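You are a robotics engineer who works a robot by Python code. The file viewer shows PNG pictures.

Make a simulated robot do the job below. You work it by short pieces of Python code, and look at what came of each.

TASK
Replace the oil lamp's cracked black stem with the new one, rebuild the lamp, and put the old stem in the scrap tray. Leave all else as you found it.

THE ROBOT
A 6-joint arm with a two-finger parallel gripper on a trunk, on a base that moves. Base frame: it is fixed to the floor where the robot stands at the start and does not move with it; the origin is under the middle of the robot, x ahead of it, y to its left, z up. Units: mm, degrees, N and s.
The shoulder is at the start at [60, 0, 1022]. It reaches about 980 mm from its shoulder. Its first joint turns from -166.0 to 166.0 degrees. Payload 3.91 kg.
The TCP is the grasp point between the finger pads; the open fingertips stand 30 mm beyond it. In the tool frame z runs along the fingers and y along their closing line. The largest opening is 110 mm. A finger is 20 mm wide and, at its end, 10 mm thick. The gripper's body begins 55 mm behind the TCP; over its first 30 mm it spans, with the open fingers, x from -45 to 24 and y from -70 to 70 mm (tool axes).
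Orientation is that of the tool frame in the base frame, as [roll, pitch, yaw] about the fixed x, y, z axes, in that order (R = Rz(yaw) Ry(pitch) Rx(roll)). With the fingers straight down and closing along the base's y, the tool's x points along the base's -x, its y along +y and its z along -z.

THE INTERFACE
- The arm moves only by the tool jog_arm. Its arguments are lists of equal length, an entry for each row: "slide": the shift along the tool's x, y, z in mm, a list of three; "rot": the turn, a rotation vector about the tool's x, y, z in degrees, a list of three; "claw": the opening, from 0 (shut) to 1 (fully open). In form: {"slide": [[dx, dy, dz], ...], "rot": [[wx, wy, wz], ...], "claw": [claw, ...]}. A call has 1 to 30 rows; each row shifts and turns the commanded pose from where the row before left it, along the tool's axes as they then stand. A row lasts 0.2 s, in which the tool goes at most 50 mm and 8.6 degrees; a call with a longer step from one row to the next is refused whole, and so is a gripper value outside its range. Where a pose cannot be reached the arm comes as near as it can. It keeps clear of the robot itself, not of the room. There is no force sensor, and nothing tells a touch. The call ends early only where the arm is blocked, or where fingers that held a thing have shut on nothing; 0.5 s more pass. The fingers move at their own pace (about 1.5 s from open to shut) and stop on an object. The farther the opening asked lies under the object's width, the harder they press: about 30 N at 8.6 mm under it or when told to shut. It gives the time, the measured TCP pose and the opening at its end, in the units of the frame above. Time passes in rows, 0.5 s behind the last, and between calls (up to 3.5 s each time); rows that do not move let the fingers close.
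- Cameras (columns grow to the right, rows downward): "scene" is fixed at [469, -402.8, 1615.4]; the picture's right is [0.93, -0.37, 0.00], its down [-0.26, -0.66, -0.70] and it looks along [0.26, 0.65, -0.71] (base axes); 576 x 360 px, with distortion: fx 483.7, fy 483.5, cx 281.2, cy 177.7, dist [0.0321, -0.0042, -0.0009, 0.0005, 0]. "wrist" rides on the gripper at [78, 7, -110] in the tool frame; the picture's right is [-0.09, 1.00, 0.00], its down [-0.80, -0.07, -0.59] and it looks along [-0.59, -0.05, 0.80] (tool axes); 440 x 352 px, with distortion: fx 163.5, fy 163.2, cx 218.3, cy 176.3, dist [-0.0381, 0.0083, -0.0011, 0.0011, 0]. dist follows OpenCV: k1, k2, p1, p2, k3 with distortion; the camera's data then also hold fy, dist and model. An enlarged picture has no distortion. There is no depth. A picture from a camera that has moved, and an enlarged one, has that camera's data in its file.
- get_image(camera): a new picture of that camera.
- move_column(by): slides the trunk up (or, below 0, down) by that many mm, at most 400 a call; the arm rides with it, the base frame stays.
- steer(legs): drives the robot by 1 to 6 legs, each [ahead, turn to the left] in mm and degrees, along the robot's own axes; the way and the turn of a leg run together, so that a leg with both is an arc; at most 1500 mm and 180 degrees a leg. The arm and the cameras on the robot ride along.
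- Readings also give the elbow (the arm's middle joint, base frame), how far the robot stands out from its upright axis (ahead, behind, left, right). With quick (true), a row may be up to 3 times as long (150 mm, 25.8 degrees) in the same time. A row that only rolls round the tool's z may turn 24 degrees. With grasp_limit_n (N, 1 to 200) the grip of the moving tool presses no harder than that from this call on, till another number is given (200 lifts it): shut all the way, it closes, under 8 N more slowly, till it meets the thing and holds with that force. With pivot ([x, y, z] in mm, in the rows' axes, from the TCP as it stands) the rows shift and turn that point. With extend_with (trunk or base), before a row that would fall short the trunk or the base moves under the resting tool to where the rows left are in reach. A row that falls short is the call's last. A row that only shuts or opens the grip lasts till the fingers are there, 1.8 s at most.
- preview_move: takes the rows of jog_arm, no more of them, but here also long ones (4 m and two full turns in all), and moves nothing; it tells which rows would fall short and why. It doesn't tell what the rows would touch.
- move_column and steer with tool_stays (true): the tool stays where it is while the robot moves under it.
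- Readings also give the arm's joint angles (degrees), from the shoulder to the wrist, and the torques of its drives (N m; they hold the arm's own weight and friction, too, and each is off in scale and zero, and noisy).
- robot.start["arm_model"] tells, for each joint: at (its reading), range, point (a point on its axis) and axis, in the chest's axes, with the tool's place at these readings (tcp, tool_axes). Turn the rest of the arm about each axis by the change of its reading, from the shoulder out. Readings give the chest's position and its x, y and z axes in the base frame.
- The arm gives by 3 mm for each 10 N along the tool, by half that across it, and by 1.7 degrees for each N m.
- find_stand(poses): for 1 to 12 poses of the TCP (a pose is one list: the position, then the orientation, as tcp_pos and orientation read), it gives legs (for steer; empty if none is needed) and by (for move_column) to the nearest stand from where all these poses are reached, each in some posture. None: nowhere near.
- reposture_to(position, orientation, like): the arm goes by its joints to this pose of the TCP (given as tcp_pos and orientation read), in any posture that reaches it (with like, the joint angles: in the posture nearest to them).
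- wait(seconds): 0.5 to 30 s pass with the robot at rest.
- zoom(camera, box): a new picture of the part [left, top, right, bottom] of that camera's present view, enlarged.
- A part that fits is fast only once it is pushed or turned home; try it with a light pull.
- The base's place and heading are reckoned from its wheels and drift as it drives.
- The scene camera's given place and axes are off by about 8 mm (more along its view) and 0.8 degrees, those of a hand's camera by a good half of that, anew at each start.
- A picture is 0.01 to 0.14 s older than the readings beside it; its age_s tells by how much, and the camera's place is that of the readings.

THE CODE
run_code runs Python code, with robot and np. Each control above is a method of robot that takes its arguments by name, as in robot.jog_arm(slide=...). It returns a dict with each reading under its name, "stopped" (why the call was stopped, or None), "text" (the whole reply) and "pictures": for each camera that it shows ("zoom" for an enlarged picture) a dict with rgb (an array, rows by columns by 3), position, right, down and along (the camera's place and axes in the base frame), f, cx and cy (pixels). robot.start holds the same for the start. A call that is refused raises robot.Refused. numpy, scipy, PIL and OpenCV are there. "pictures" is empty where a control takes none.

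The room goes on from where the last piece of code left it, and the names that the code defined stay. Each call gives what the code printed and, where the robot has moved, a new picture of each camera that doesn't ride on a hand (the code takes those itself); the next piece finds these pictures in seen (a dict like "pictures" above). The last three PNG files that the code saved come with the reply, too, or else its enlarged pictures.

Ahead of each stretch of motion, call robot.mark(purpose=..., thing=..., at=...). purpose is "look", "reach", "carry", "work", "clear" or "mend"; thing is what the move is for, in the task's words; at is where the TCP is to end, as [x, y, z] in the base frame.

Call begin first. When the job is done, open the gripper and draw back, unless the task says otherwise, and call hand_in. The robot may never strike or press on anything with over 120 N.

Request:
begin()

```text
The code runs in /workdir/runs/start0.
clock: 0.0
tcp_pos: [395.7, -121.5, 1155.6]
orientation: [-180.0, 0.0, -179.9]
opening: 110.0
joint angles: [19.8, -6.6, 0.0, 112.3, 0.0, 74.4, -19.8]
joint torques: [0.13, -7.74, 0.13, -8.62, -0.06, -0.13, 0.02]
elbow: [52.9, 3.6, 1422.1]
trunk travel left (down, up): [-447.0, 163.0]
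robot x, y, heading: [-2.9, -2.7, 0.1]
stands out: [446.0, 260.0, 263.0, 263.0]
chest position: [-0.2, -0.1, 1022.5]
chest axes: [[1.0, 0.0, 0.0], [0.0, 1.0, 0.0], [0.0, 0.0, 1.0]]
at 0 s; pictures: scene
```

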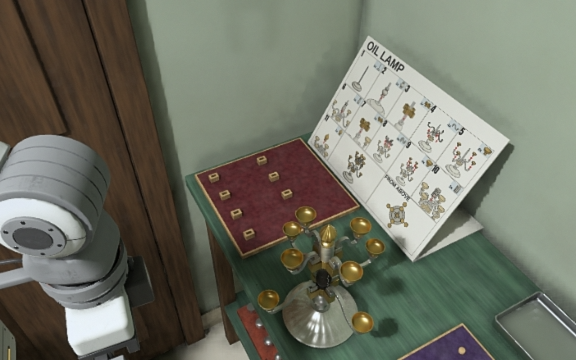

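```python
print(robot.start.keys())
print(robot.start['arm_model'])
print(robot.start['text'])
from PIL import Image
def save(p,name): Image.fromarray(p['rgb']).save(name)
z=robot.zoom(camera='scene',box=[300,30,520,270]); print(z['text']); print(z['pictures']['zoom']['rgb'].shape); save(z['pictures']['zoom'],'a.png')
z=robot.zoom(camera='scene',box=[230,190,410,360]); save(z['pictures']['zoom'],'b.png')
w=robot.get_image(camera='wrist'); print(w['text']); save(w['pictures']['wrist'],'c.png')
print({k:v for k,v in w['pictures']['wrist'].items() if k!='rgb'})
```

```text
dict_keys(['stopped', 'text', 'clock', 'tcp_pos', 'orientation', 'opening', 'joint angles', 'joint torques', 'elbow', 'trunk travel left (down, up)', 'robot x, y, heading', 'stands out', 'chest position', 'chest axes', 'pictures', 'arm_model'])
{'at': [19.82, -6.65, 0.0, 112.29, 0.0, 74.36, -19.81], 'range': [[-164.0, 164.0], [-84.0, 118.0], [0.0, 0.0], [2.0, 147.0], [-164.0, 164.0], [-115.0, 115.0], [-172.0, 172.0]], 'point': [[60.0, 0.0, -159.8], [60.0, 0.0, 0.2], [46.9, 4.7, 119.3], [51.7, 3.0, 401.8], [168.6, -39.2, 406.3], [396.5, -121.3, 338.5], [396.5, -121.3, 268.5]], 'axis': [[0.0, 0.0, -1.0], [0.339, 0.9408, 0.0], [0.0, 0.0, 0.0], [0.339, 0.9408, 0.0], [0.9059, -0.3264, -0.2696], [0.339, 0.9408, 0.0], [0.0, 0.0, -1.0]], 'slides': [False, False, False, False, False, False, False], 'tcp': [396.5, -121.3, 133.5], 'tool_axes': [[-1.0, 0.0001, 0.0], [0.0001, 1.0, 0.0], [0.0, 0.0, -1.0]]}
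clock: 0.0
tcp_pos: [395.7, -121.5, 1155.6]
orientation: [-180.0, 0.0, -179.9]
opening: 110.0
joint angles: [19.8, -6.6, 0.0, 112.3, 0.0, 74.4, -19.8]
joint torques: [0.13, -7.74, 0.13, -8.62, -0.06, -0.13, 0.02]
elbow: [52.9, 3.6, 1422.1]
trunk travel left (down, up): [-447.0, 163.0]
robot x, y, heading: [-2.9, -2.7, 0.1]
stands out: [446.0, 260.0, 263.0, 263.0]
chest position: [-0.2, -0.1, 1022.5]
chest axes: [[1.0, 0.0, 0.0], [0.0, 1.0, 0.0], [0.0, 0.0, 1.0]]
1.50 times; it has an f, cx and cy of its own
(358, 576, 3)
taken
{'position': array([ 317.6, -113.9, 1266. ]), 'right': array([8.760e-02, 9.961e-01, 3.000e-04]), 'down': array([ 0.8014, -0.0708,  0.5939]), 'along': array([ 0.5917, -0.0518, -0.8045]), 'f': 163.5, 'cx': 218.3, 'cy': 176.3, 'fy': 163.2, 'dist': array([-0.0381,  0.0083, -0.0011,  0.0011,  0.    ]), 'model': 'radial', 'age_s': 0.105}
at 0 s; pictures: a.png, b.png, c.png
```

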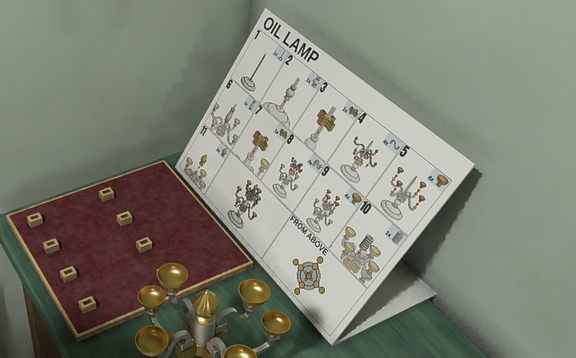

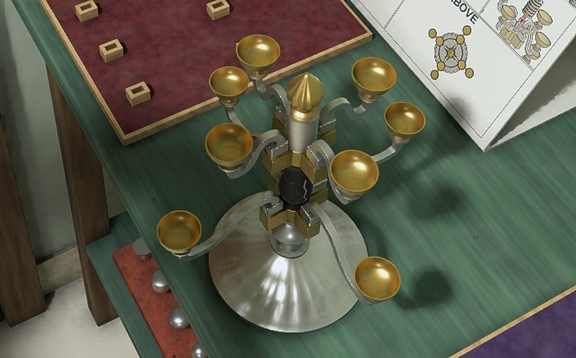

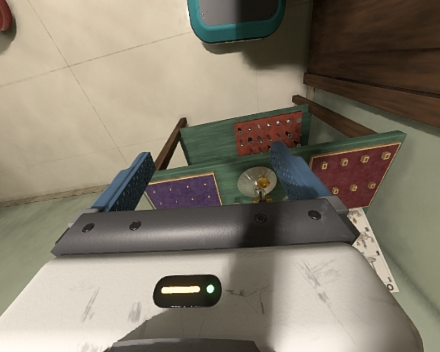

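```python
import cv2
def Z(cam,box,name=None):
    z=robot.zoom(camera=cam,box=box); p=z['pictures']['zoom']
    if name: save(p,name)
    return p
def up(p,name,s=2):
    im=p['rgb'] if isinstance(p,dict) else p
    Image.fromarray(im).resize((int(im.shape[1]*s),int(im.shape[0]*s)),Image.LANCZOS).save(name)
p=Z('scene',[320,40,416,100]); up(p,'a.png'); print({k:v for k,v in p.items() if k!='rgb'})
p=Z('scene',[380,90,476,150]); up(p,'b.png')
p=Z('scene',[405,115,501,175]); up(p,'c.png')
print({k:v for k,v in robot.start['pictures']['scene'].items() if k!='rgb'})
```

```text
{'position': array([ 469. , -402.8, 1615.4]), 'right': array([ 0.9288, -0.3706,  0.    ]), 'down': array([-0.2629, -0.6588, -0.7048]), 'along': array([ 0.2612,  0.6546, -0.7094]), 'f': 2897.4, 'cx': -230.1, 'cy': 822.0, 'age_s': 0.102}
{'position': array([ 469. , -402.8, 1615.4]), 'right': array([ 0.9288, -0.3706,  0.    ]), 'down': array([-0.2629, -0.6588, -0.7048]), 'along': array([ 0.2612,  0.6546, -0.7094]), 'f': 483.7, 'cx': 281.2, 'cy': 177.7, 'fy': 483.5, 'dist': array([ 0.0321, -0.0042, -0.0009,  0.0005,  0.    ]), 'model': 'radial', 'age_s': 0.102}
at 0 s; pictures: a.png, b.png, c.png
```

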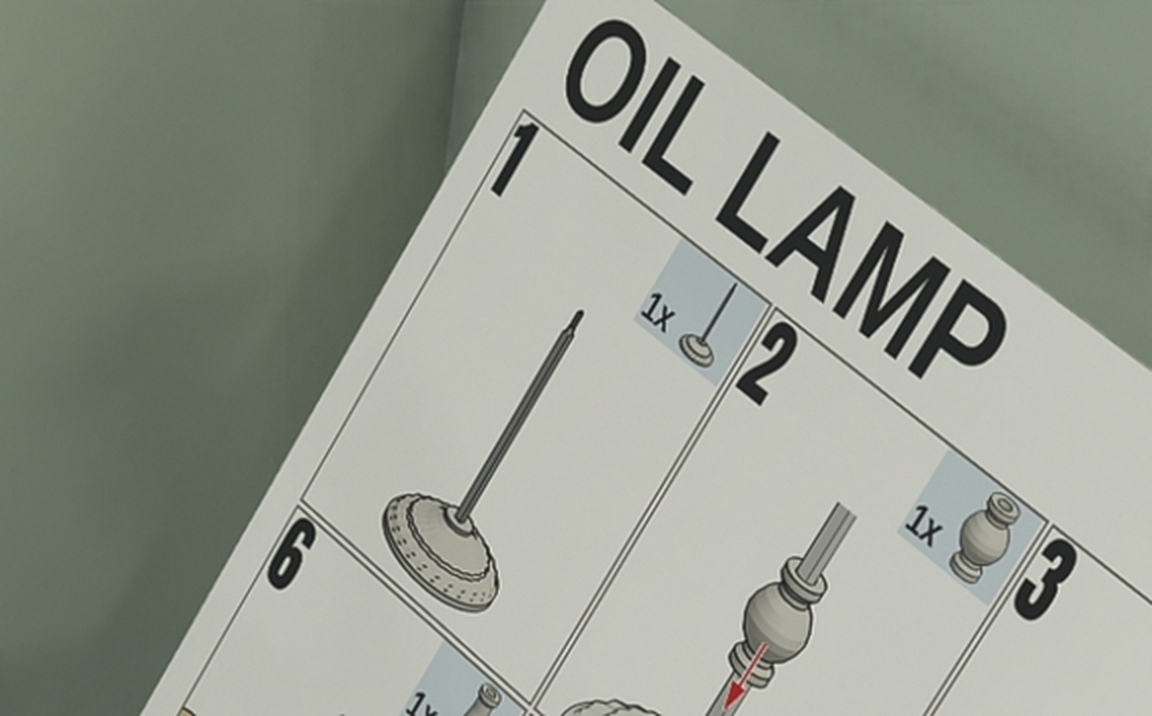

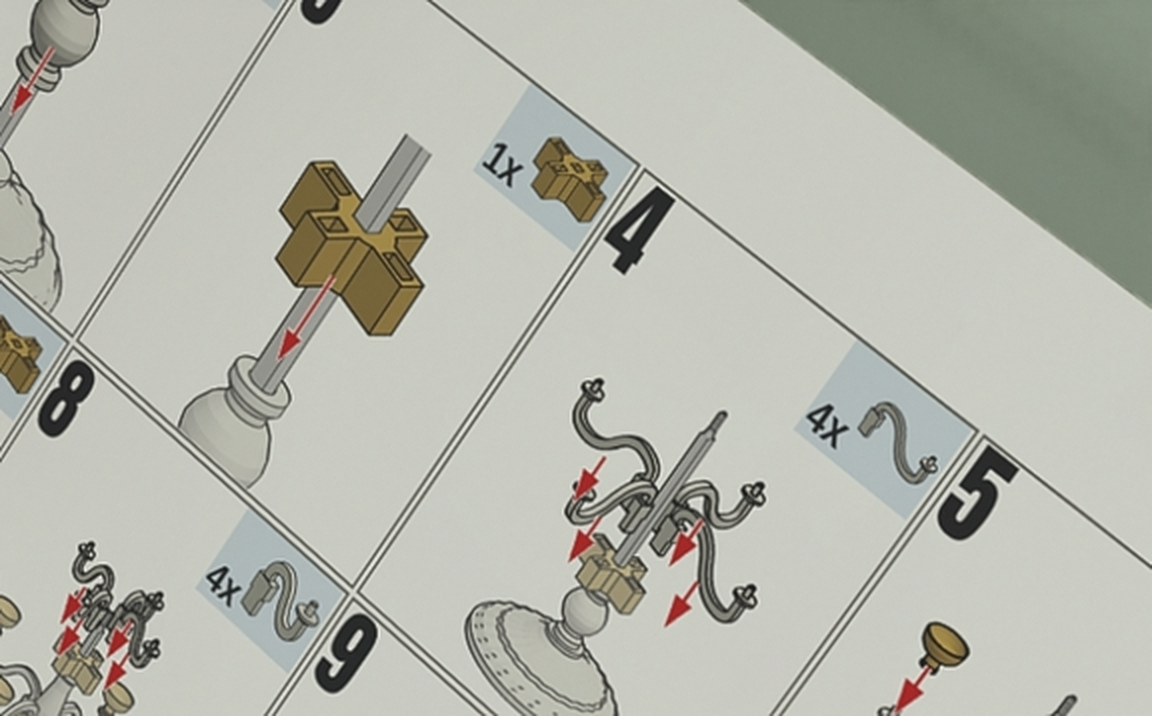

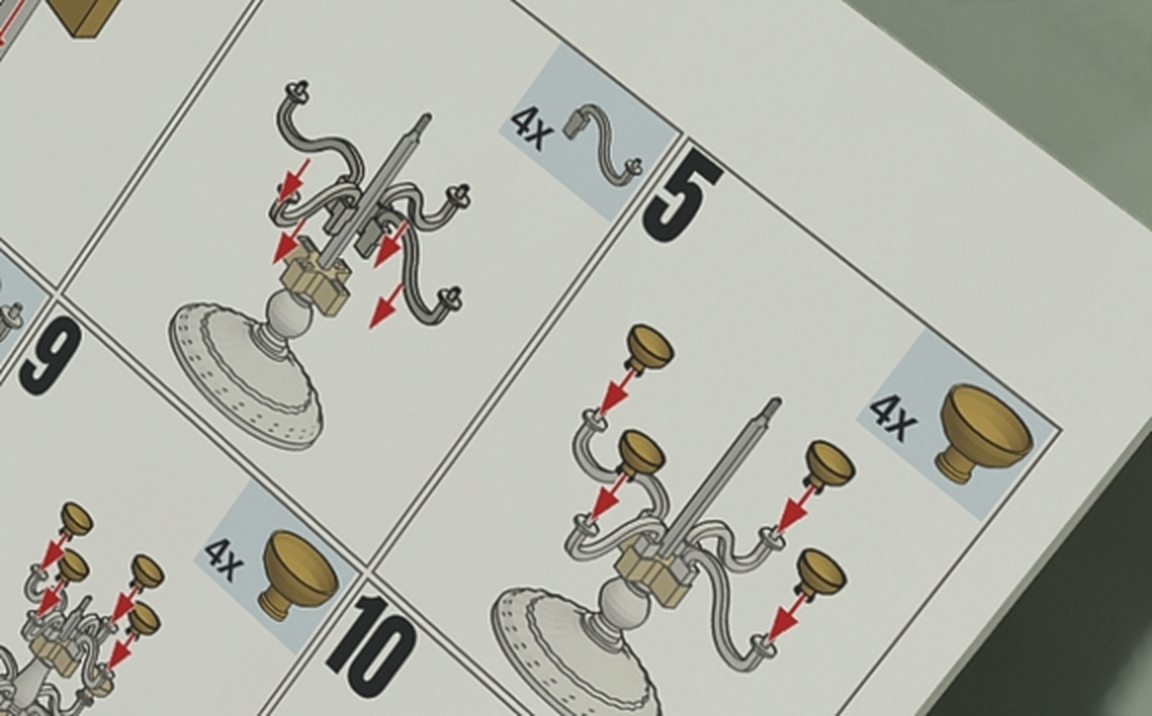

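```python
p=Z('scene',[305,92,401,160]); up(p,'a.png')
p=Z('scene',[335,132,431,192]); up(p,'b.png')
p=Z('scene',[370,165,476,235]); up(p,'c.png')
```

```text
at 0 s; pictures: a.png, b.png, c.png
```

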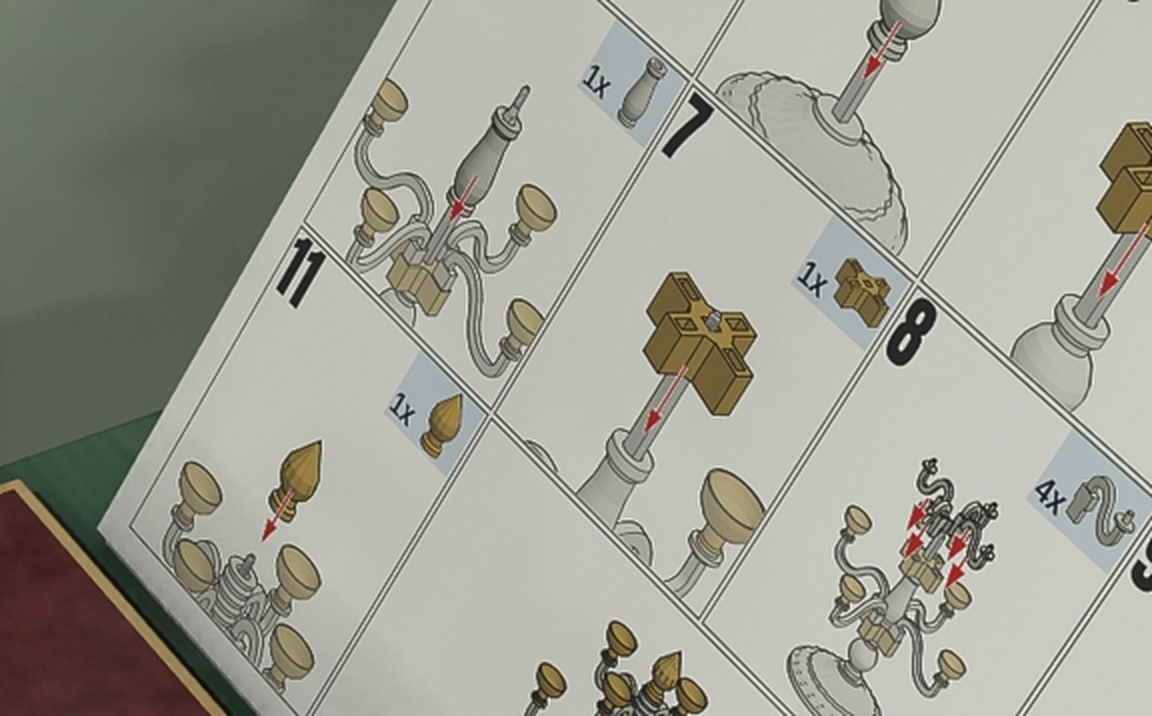

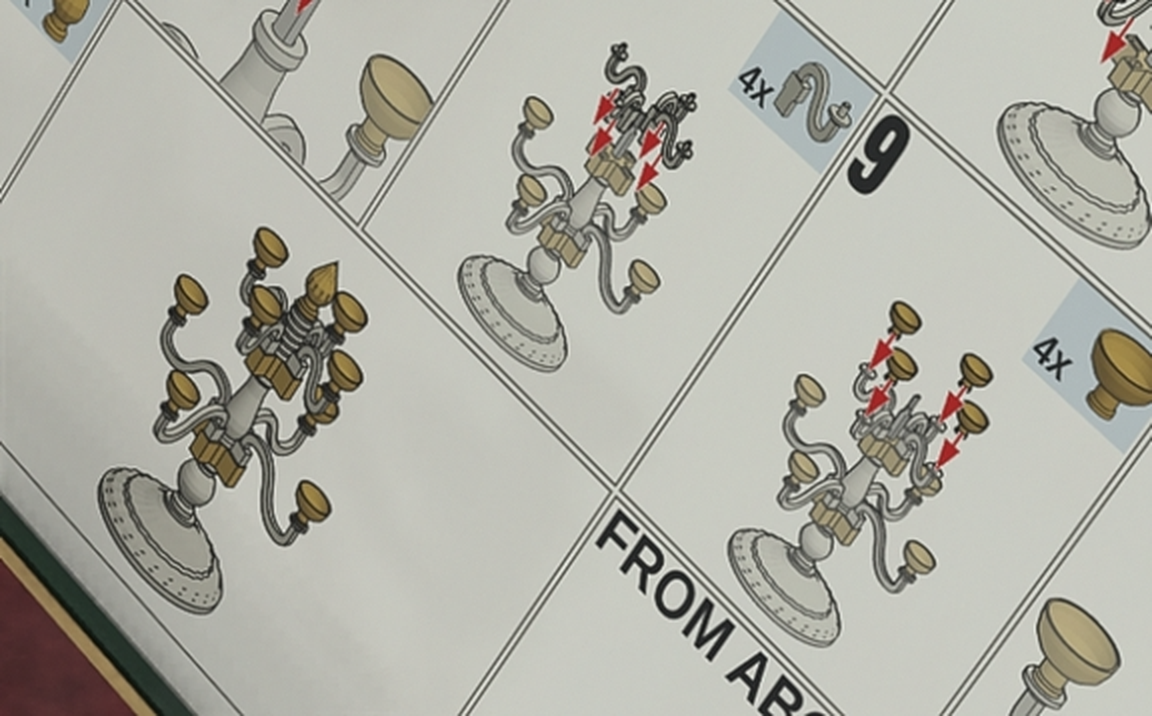

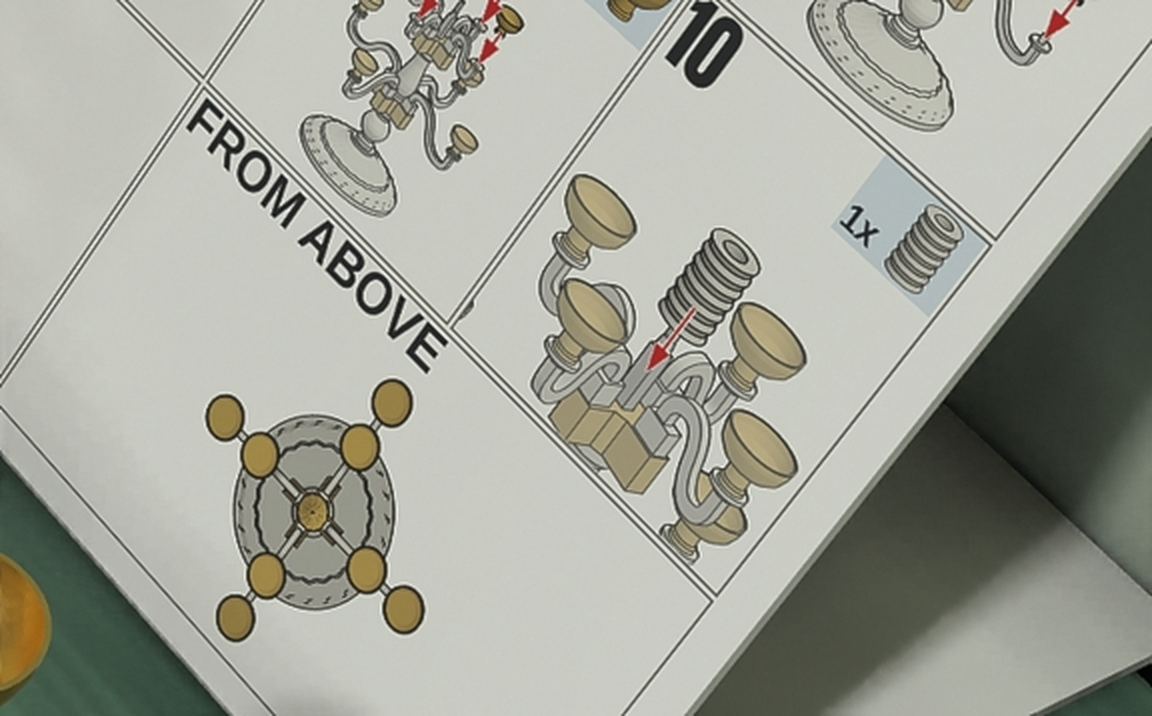

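```python
p=Z('scene',[278,200,388,270]); up(p,'a.png')
p=Z('scene',[275,245,371,305]); up(p,'b.png')
p=Z('scene',[250,275,386,360]); up(p,'c.png')
```

```text
at 0 s; pictures: a.png, b.png, c.png
```

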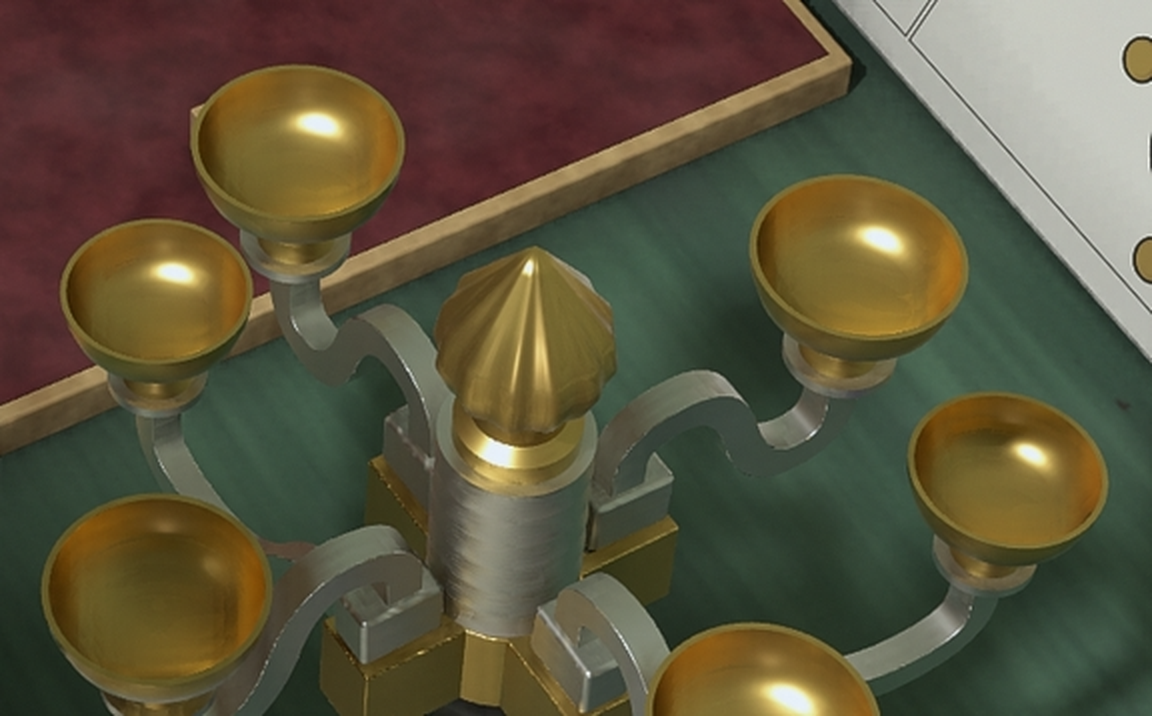

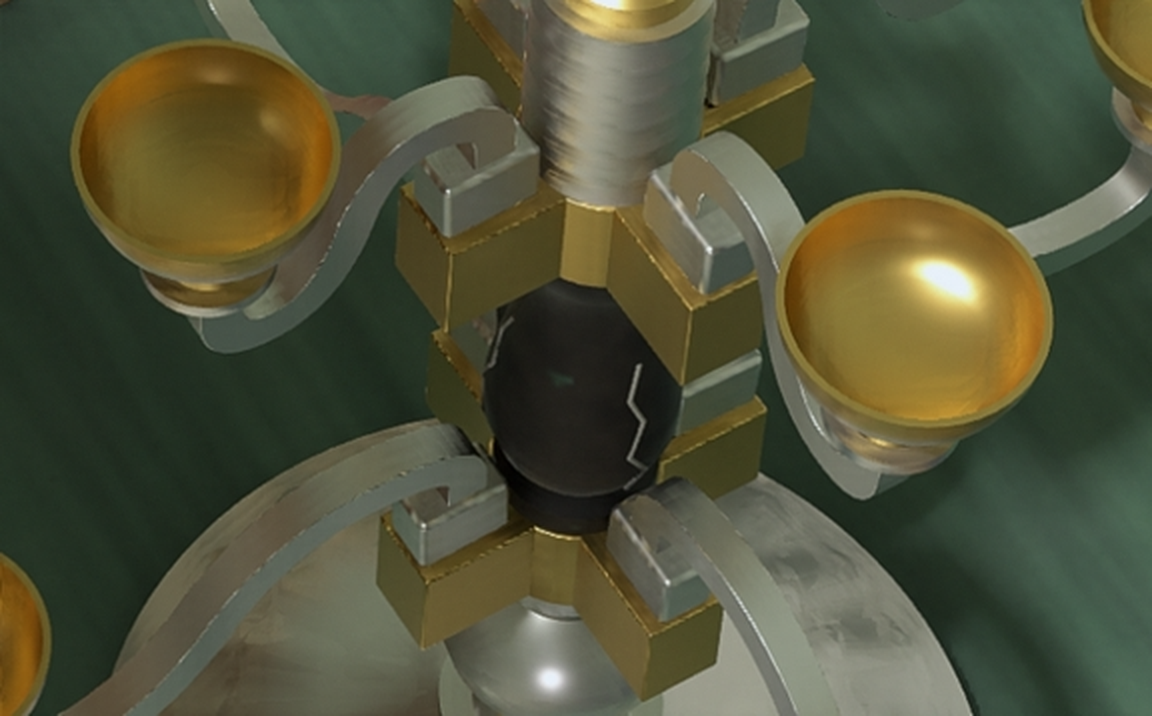

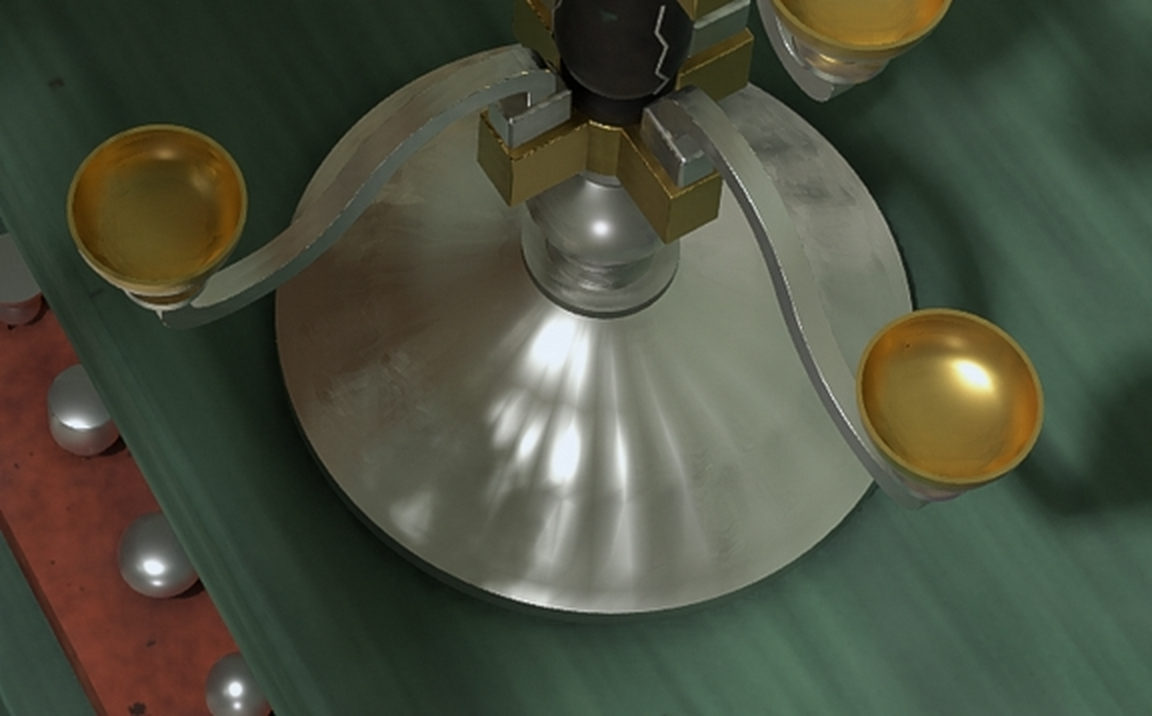

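```python
p=Z('scene',[380,240,576,360]); up(p,'a.png')
p=Z('wrist',[140,150,240,230]); up(p,'b.png')
p=Z('wrist',[220,95,320,175]); up(p,'c.png')
```

```text
at 0 s; pictures: a.png, b.png, c.png
```

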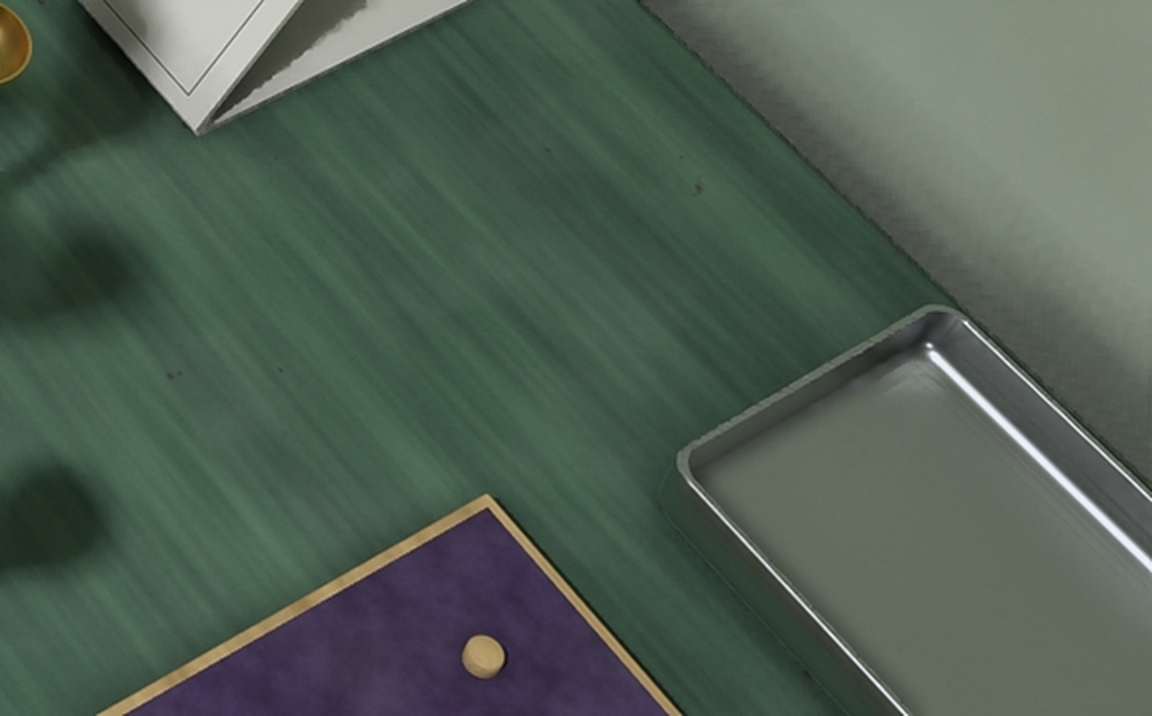

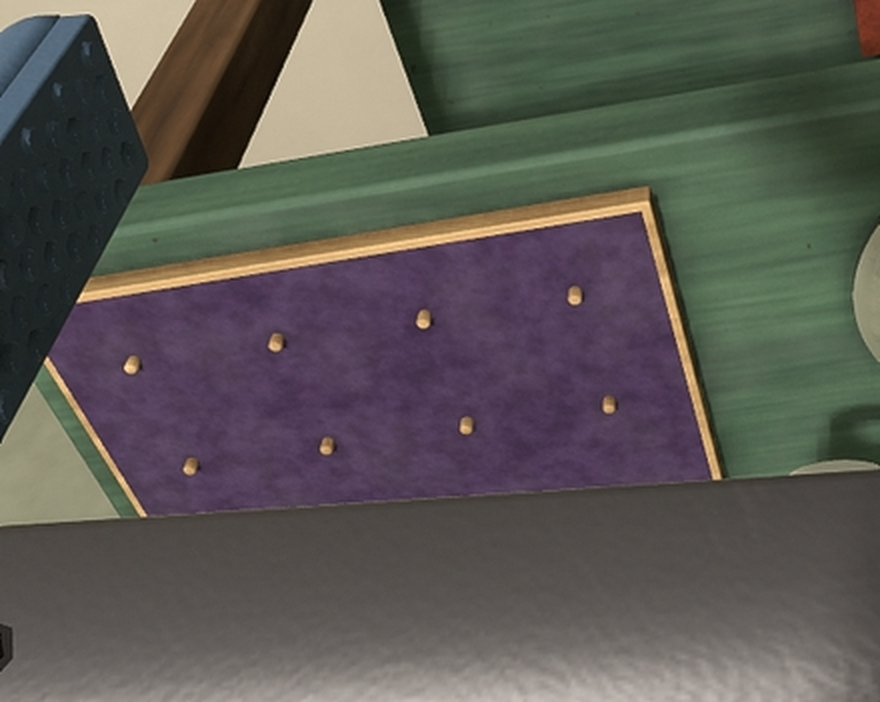

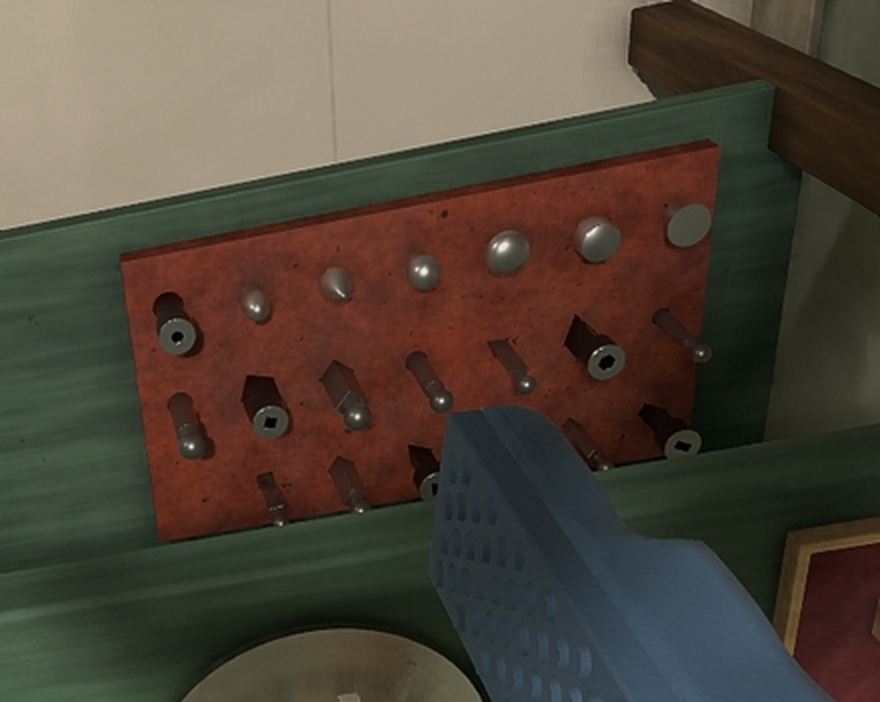

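```python
p=Z('scene',[185,130,375,260]); up(p,'a.png')
p=Z('wrist',[220,150,300,214]); up(p,'b.png')
p=Z('wrist',[300,125,410,213]); up(p,'c.png')
```

```text
at 0 s; pictures: a.png, b.png, c.png
```

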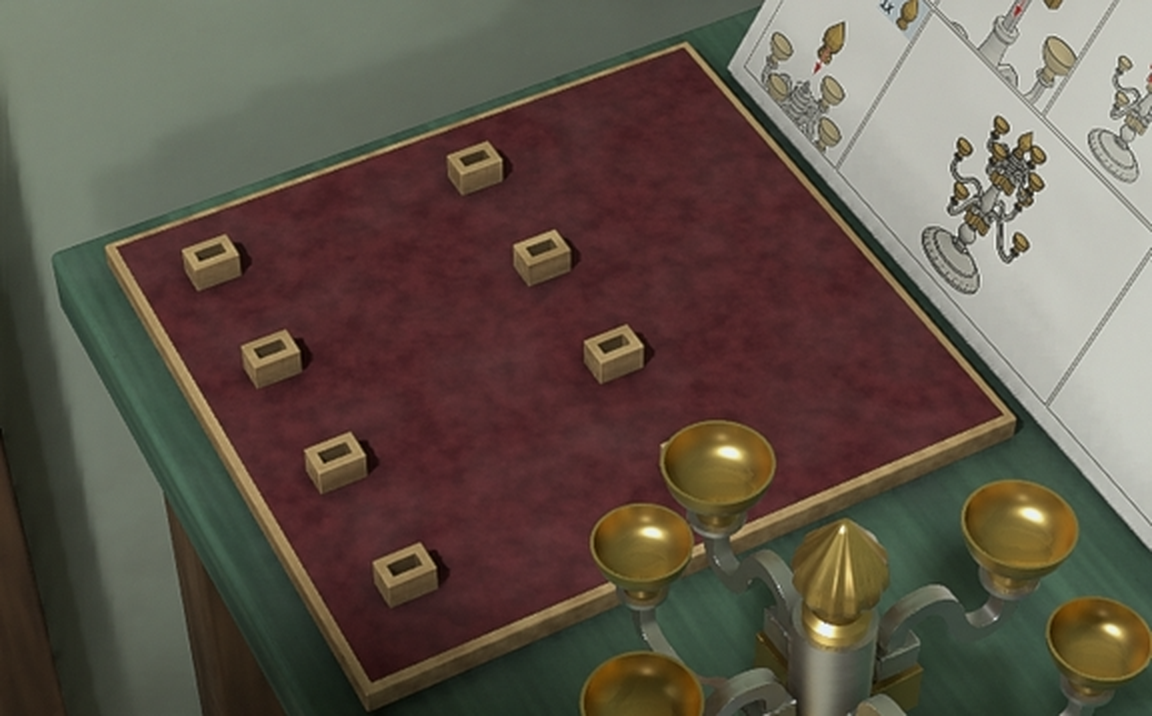

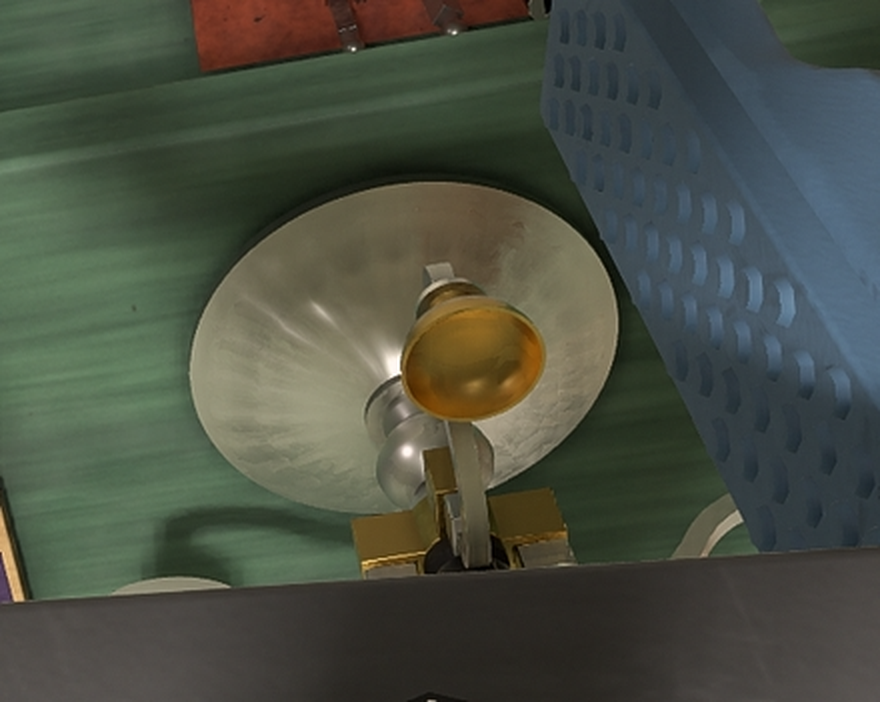

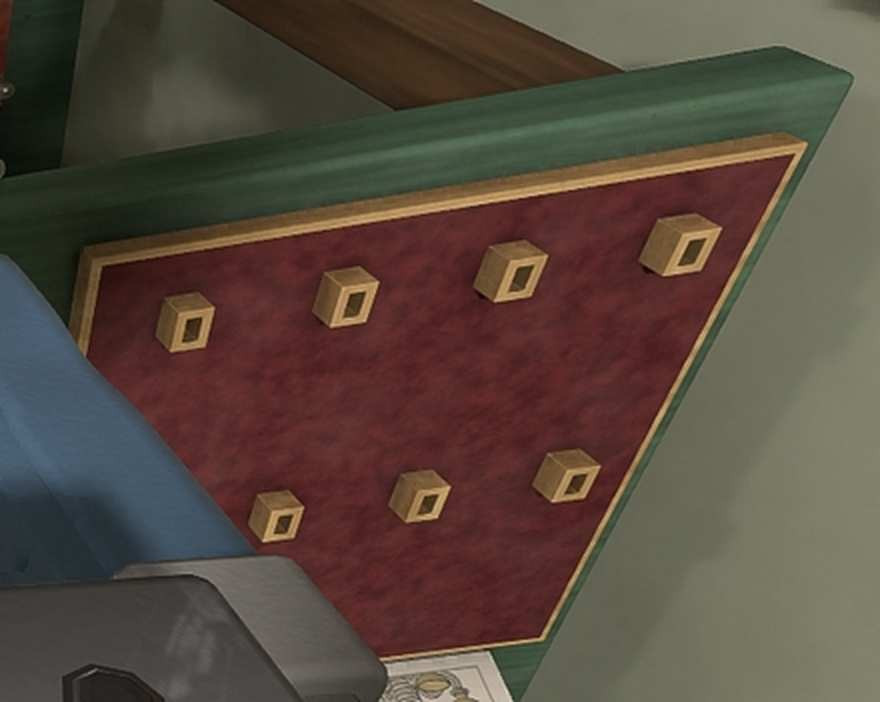

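```python
import time, pickle
from scipy.spatial.transform import Rotation as Rot
from scipy.optimize import least_squares
t=time.time()
for box in ([0,0,73,58],[183,147,256,205],[367,294,440,352]):
    z=robot.zoom(camera='wrist',box=box); p=z['pictures']['zoom']; print(z.keys(),p['rgb'].shape,p['f'],p['cx'],p['cy'],p['along'])
print(time.time()-t)
for box in ([0,0,96,60],[240,150,336,210],[480,300,576,360]):
    z=robot.zoom(camera='scene',box=box); p=z['pictures']['zoom']; print(p['rgb'].shape,p['f'],p['cx'],p['cy'],p['along'])
print(time.time()-t)
print([m for m in dir(robot) if not m.startswith('_')])
```

```text
dict_keys(['stopped', 'text', '5.66 times; it has an f, cx and cy of its own', 'pictures']) (351, 440, 3) 925.4 1296.4 1044.5 [ 0.5917 -0.0518 -0.8045]
dict_keys(['stopped', 'text', '6.01 times; it has an f, cx and cy of its own', 'pictures']) (351, 440, 3) 982.1 212.8 176.8 [ 0.5917 -0.0518 -0.8045]
dict_keys(['stopped', 'text', '5.67 times; it has an f, cx and cy of its own', 'pictures']) (351, 440, 3) 927.8 -872.9 -696.8 [ 0.5917 -0.0518 -0.8045]
2.318154811859131
(358, 576, 3) 2893.4 1668.9 1053.6 [ 0.2612  0.6546 -0.7094]
(358, 576, 3) 2889.5 247.3 165.4 [ 0.2612  0.6546 -0.7094]
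(358, 576, 3) 2893.4 -1171.1 -723.8 [ 0.2612  0.6546 -0.7094]
4.443312168121338
['Refused', 'start']
at 0 s; pictures: 023_zoom.png, 024_zoom.png, 025_zoom.png
```

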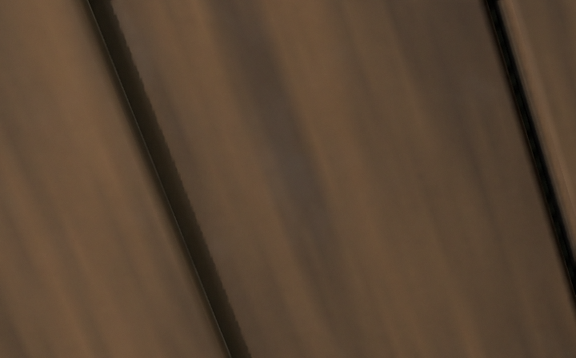

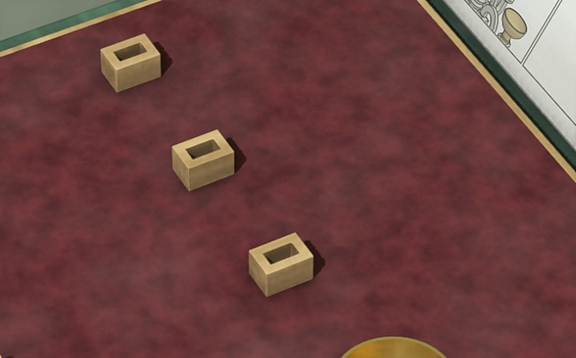

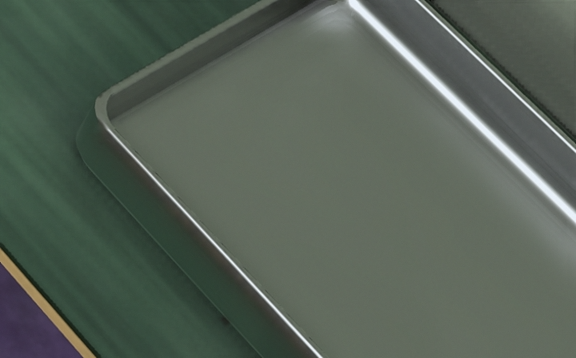

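```python
from PIL import ImageDraw
np.set_printoptions(precision=2,suppress=True,linewidth=160)
M={}
last=dict(robot.start)
def pose(r=None):
    r=r or last
    return np.array(r['tcp_pos'],float), Rot.from_euler('xyz',r['orientation'],degrees=True).as_matrix()
def mosaic(cam,key,box=None):
    if cam=='wrist': W,H,tw,th,F,CW,CH=440,352,73,58,980.,2900,2320
    else: W,H,tw,th,F,CW,CH=576,360,96,60,2900.,3600,2240
    if box is None: box=[0,0,W,H]
    box=[int(max(0,box[0])),int(max(0,box[1])),int(min(W,box[2])),int(min(H,box[3]))]
    def st(a,b,t,L):
        if b-a<=t:
            return [int(min(max(0,(a+b-t)//2),L-t))]
        n=int(np.ceil((b-a-t)/(t-5)))+1
        return [int(round(x)) for x in np.linspace(a,b-t,n)]
    acc=np.zeros((CH,CW,3),np.float32); wt=np.zeros((CH,CW),np.float32)
    for y in st(box[1],box[3],th,H):
        for x in st(box[0],box[2],tw,W):
            p=robot.zoom(camera=cam,box=[x,y,x+tw,y+th])['pictures']['zoom']
            s=F/p['f']
            A=np.array([[s,0,CW/2+s*(0.5-p['cx'])],[0,s,CH/2+s*(0.5-p['cy'])]])
            h,w=p['rgb'].shape[:2]
            wy=np.minimum(np.arange(h),np.arange(h)[::-1]).clip(0,15); wx=np.minimum(np.arange(w),np.arange(w)[::-1]).clip(0,15)
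            ww=cv2.warpAffine((wy[:,None]*wx[None,:]).astype(np.float32),A,(CW,CH))
            acc+=cv2.warpAffine(p['rgb'].astype(np.float32),A,(CW,CH),flags=cv2.INTER_CUBIC,borderMode=cv2.BORDER_REPLICATE)*ww[...,None]; wt+=ww
    R=np.array([p['right'],p['down'],p['along']],float).T
    R=Rot.from_matrix(R).as_matrix()
    m=dict(cam=cam,rgb=(acc/np.maximum(wt,1e-6)[...,None]).clip(0,255).astype(np.uint8),f=F,cx=CW/2,cy=CH/2,pos0=np.array(p['position'],float),R0=R,Rv=np.eye(3),tcp=pose(),opening=last['opening'],key=key)
    M[key]=m; pickle.dump(m,open(f'm_{key}.pkl','wb'))
    return m
CAL={'wrist':np.zeros(6),'scene':np.zeros(6)}  # dpos (cam frame mm), drot (cam frame deg)
def campose(m,cal=None):
    c=(cal or CAL)[m['cam']]
    return m['pos0']+m['R0']@c[:3], m['R0']@Rot.from_rotvec(c[3:],degrees=True).as_matrix()@m['Rv']
def proj(m,P,cal=None):
    o,R=campose(m,cal); q=(np.asarray(P,float)-o)@R
    return np.stack([m['cx']+m['f']*q[...,0]/q[...,2],m['cy']+m['f']*q[...,1]/q[...,2]],-1)
def ray(m,uv,cal=None):
    o,R=campose(m,cal); uv=np.asarray(uv,float)
    d=np.stack([(uv[...,0]-m['cx'])/m['f'],(uv[...,1]-m['cy'])/m['f'],np.ones(uv.shape[:-1])],-1)@R.T
    return o,d/np.linalg.norm(d,axis=-1,keepdims=True)
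def onz(m,uv,z,cal=None):
    o,d=ray(m,uv,cal); return o+d*((z-o[2])/d[...,2])[...,None]
def onplane(m,uv,P,n):
    o,d=ray(m,uv); n=np.asarray(n,float); return o+d*(((np.asarray(P)-o)@n)/(d@n))[...,None]
def tri(obs,cal=None):
    A=np.zeros((3,3));b=np.zeros(3);L=[]
    for m,uv in obs:
        o,d=ray(m,uv,cal); Q=np.eye(3)-np.outer(d,d); A+=Q;b+=Q@o;L.append((o,Q))
    P=np.linalg.solve(A,b); return P,np.array([np.linalg.norm(Q@(P-o)) for o,Q in L])
def crop(m,box,s=1.0):
    x0,y0,x1,y1=box; A=np.array([[s,0,-s*x0],[0,s,-s*y0]],float)
    src=m['rgb'] if s>=0.9 else cv2.GaussianBlur(m['rgb'],(0,0),0.4/s)
    v=dict(m); v['rgb']=cv2.warpAffine(src,A,(int((x1-x0)*s),int((y1-y0)*s)),flags=cv2.INTER_CUBIC)
    v['f']=m['f']*s; v['cx']=(m['cx']-x0)*s; v['cy']=(m['cy']-y0)*s; return v
def look(m,P,span=150,size=(1000,800),upv=(0,0,1)):
    o,R=campose(m); a=np.asarray(P,float)-o; D=np.linalg.norm(a); a/=D
    r=np.cross(a,upv); r/=np.linalg.norm(r); d=np.cross(a,r); Rn=np.array([r,d,a]).T
    v=dict(m); v['f']=size[0]/span*D; v['cx']=size[0]/2; v['cy']=size[1]/2; v['Rv']=m['Rv']@R.T@Rn
    K=lambda c:np.array([[c['f'],0,c['cx']],[0,c['f'],c['cy']],[0,0,1]])
    Hh=K(m)@R.T@Rn@np.linalg.inv(K(v))
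    v['rgb']=cv2.warpPerspective(m['rgb'],Hh,size,flags=cv2.INTER_CUBIC|cv2.WARP_INVERSE_MAP); return v
def show(v,name,lines=(),pts=(),gamma=1.0,grid=100):
    im=v['rgb']
    if gamma!=1: im=(255*(im/255.)**gamma).astype(np.uint8)
    im=np.ascontiguousarray(im.copy())
    cols=[(0,255,255),(255,0,255),(255,255,0),(0,255,0),(255,80,0)]
    for i,L in enumerate(lines):
        uv=proj(v,np.asarray(L)); cv2.polylines(im,[(uv.clip(-1e5,1e5)*16).astype(np.int32)],False,cols[i%5],1,cv2.LINE_AA,4)
    for i,P in enumerate(pts):
        uv=proj(v,P) if len(P)==3 else P; cv2.drawMarker(im,(int(round(uv[0])),int(round(uv[1]))),(255,0,0),cv2.MARKER_CROSS,9,1)
    if grid:
        h,w=im.shape[:2]
        for x in range(0,w,grid):
            cv2.line(im,(x,0),(x,7),(255,255,255)); cv2.putText(im,str(x),(x+2,18),0,0.35,(255,255,255))
        for y in range(grid,h,grid):
            cv2.line(im,(0,y),(7,y),(255,255,255)); cv2.putText(im,str(y),(9,y+4),0,0.35,(255,255,255))
    if name: Image.fromarray(im).save(name)
    return im
def full(m,s=0.36): return crop(m,[0,0,m['rgb'].shape[1],m['rgb'].shape[0]],s)
def circ(c,r,n=72):
    t=np.linspace(0,2*np.pi,n+1); return np.asarray(c,float)+r*np.stack([np.cos(t),np.sin(t),0*t],1)
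t=time.time()
s0=mosaic('scene','s0'); w0=mosaic('wrist','w0',[0,0,440,300]); print(time.time()-t)
show(full(s0),'a.png'); show(full(w0,0.45),'b.png')
```

```text
86.16438388824463
at 0 s; pictures: a.png, b.png
```

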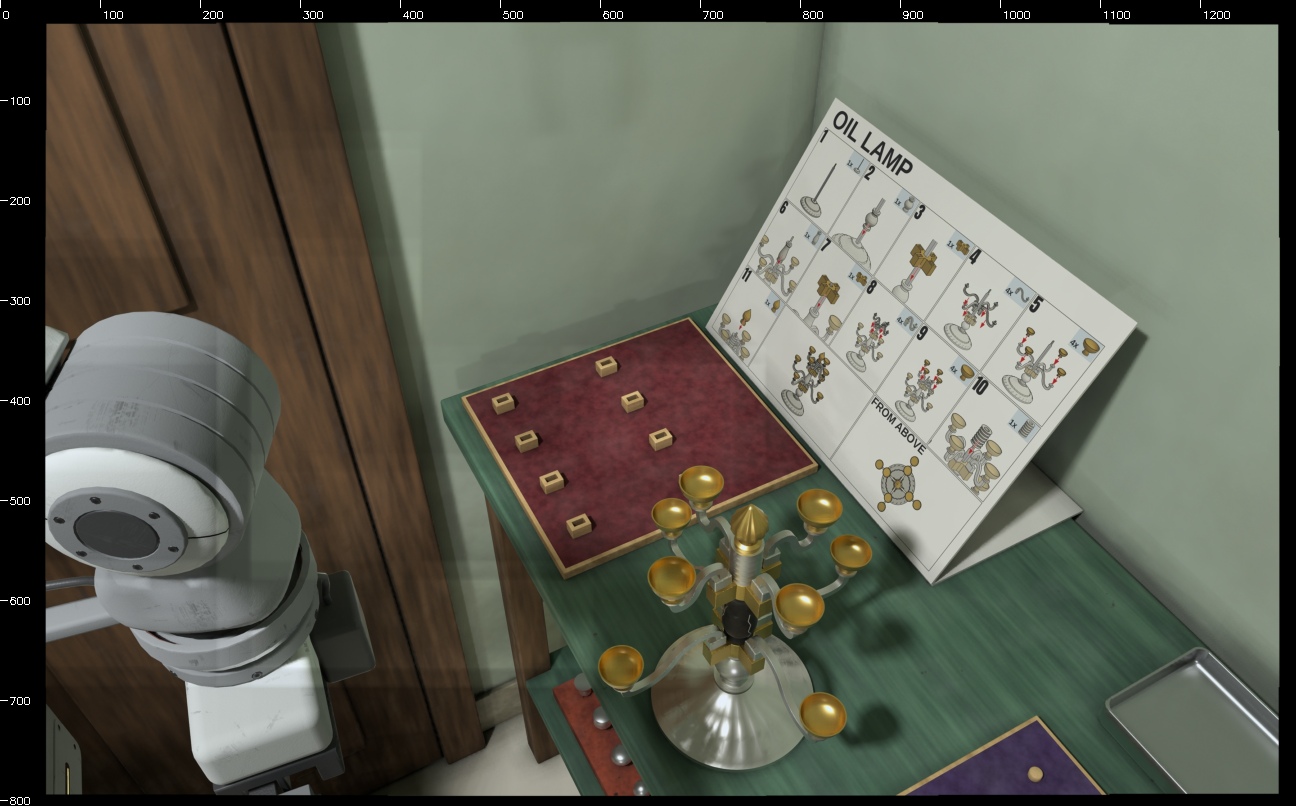

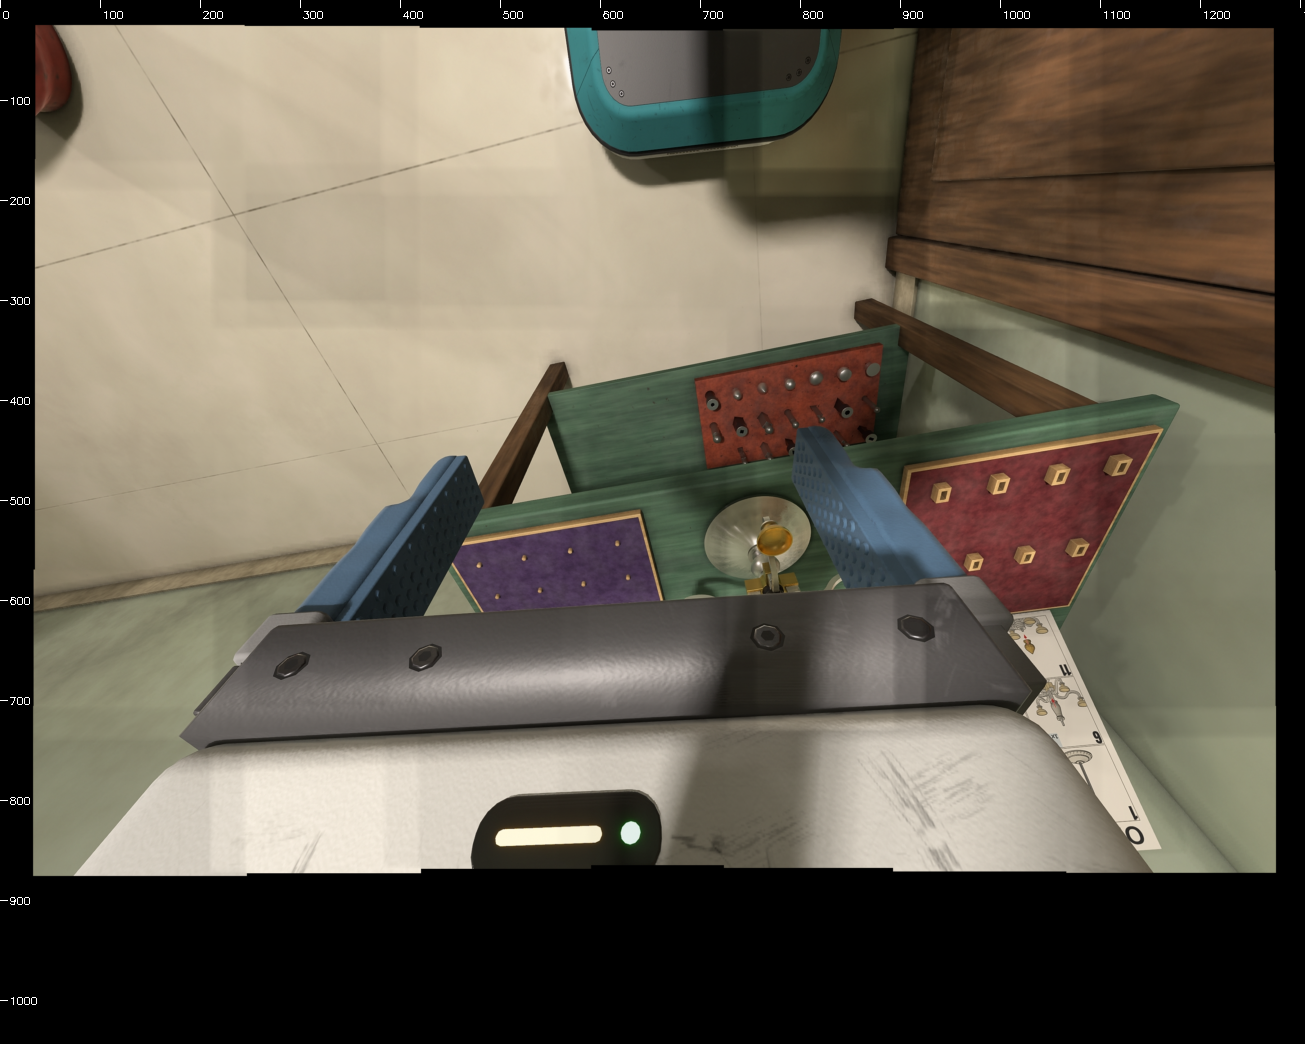

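```python
fs,fw=full(s0),full(w0,0.45)
for n,a,b in [('matFL',(462,397),(1162,429)),('matFR',(563,573),(904,467)),('cup',(621,666),(774,541)),('tablecorner',(442,400),(1179,406)),('sock1',(579,521),(943,494)),('sock4',(503,400),(1123,466)),('matBL',(692,318),(1070,607))]:
    print(n,*tri([(fs,a),(fw,b)]))
v1=crop(s0,[1620,1250,2480,1850],1.4); show(v1,'a.png',gamma=0.8)
v2=crop(s0,[1620,1600,2480,2200],1.4); show(v2,'b.png',gamma=0.8)
```

```text
matFL [581.14 441.97 797.91] [3.5 3.5]
matFR [611.13 171.94 791.91] [2.12 2.12]
cup [601.17 -17.39 927.45] [1.12 1.12]
tablecorner [560.6  459.32 785.06] [3.87 3.87]
sock1 [643.36 217.18 807.4 ] [0.45 0.45]
sock4 [620.34 410.84 808.34] [4.04 4.04]
matBL [870.07 466.31 804.09] [4.84 4.84]
at 0 s; pictures: a.png, b.png
```

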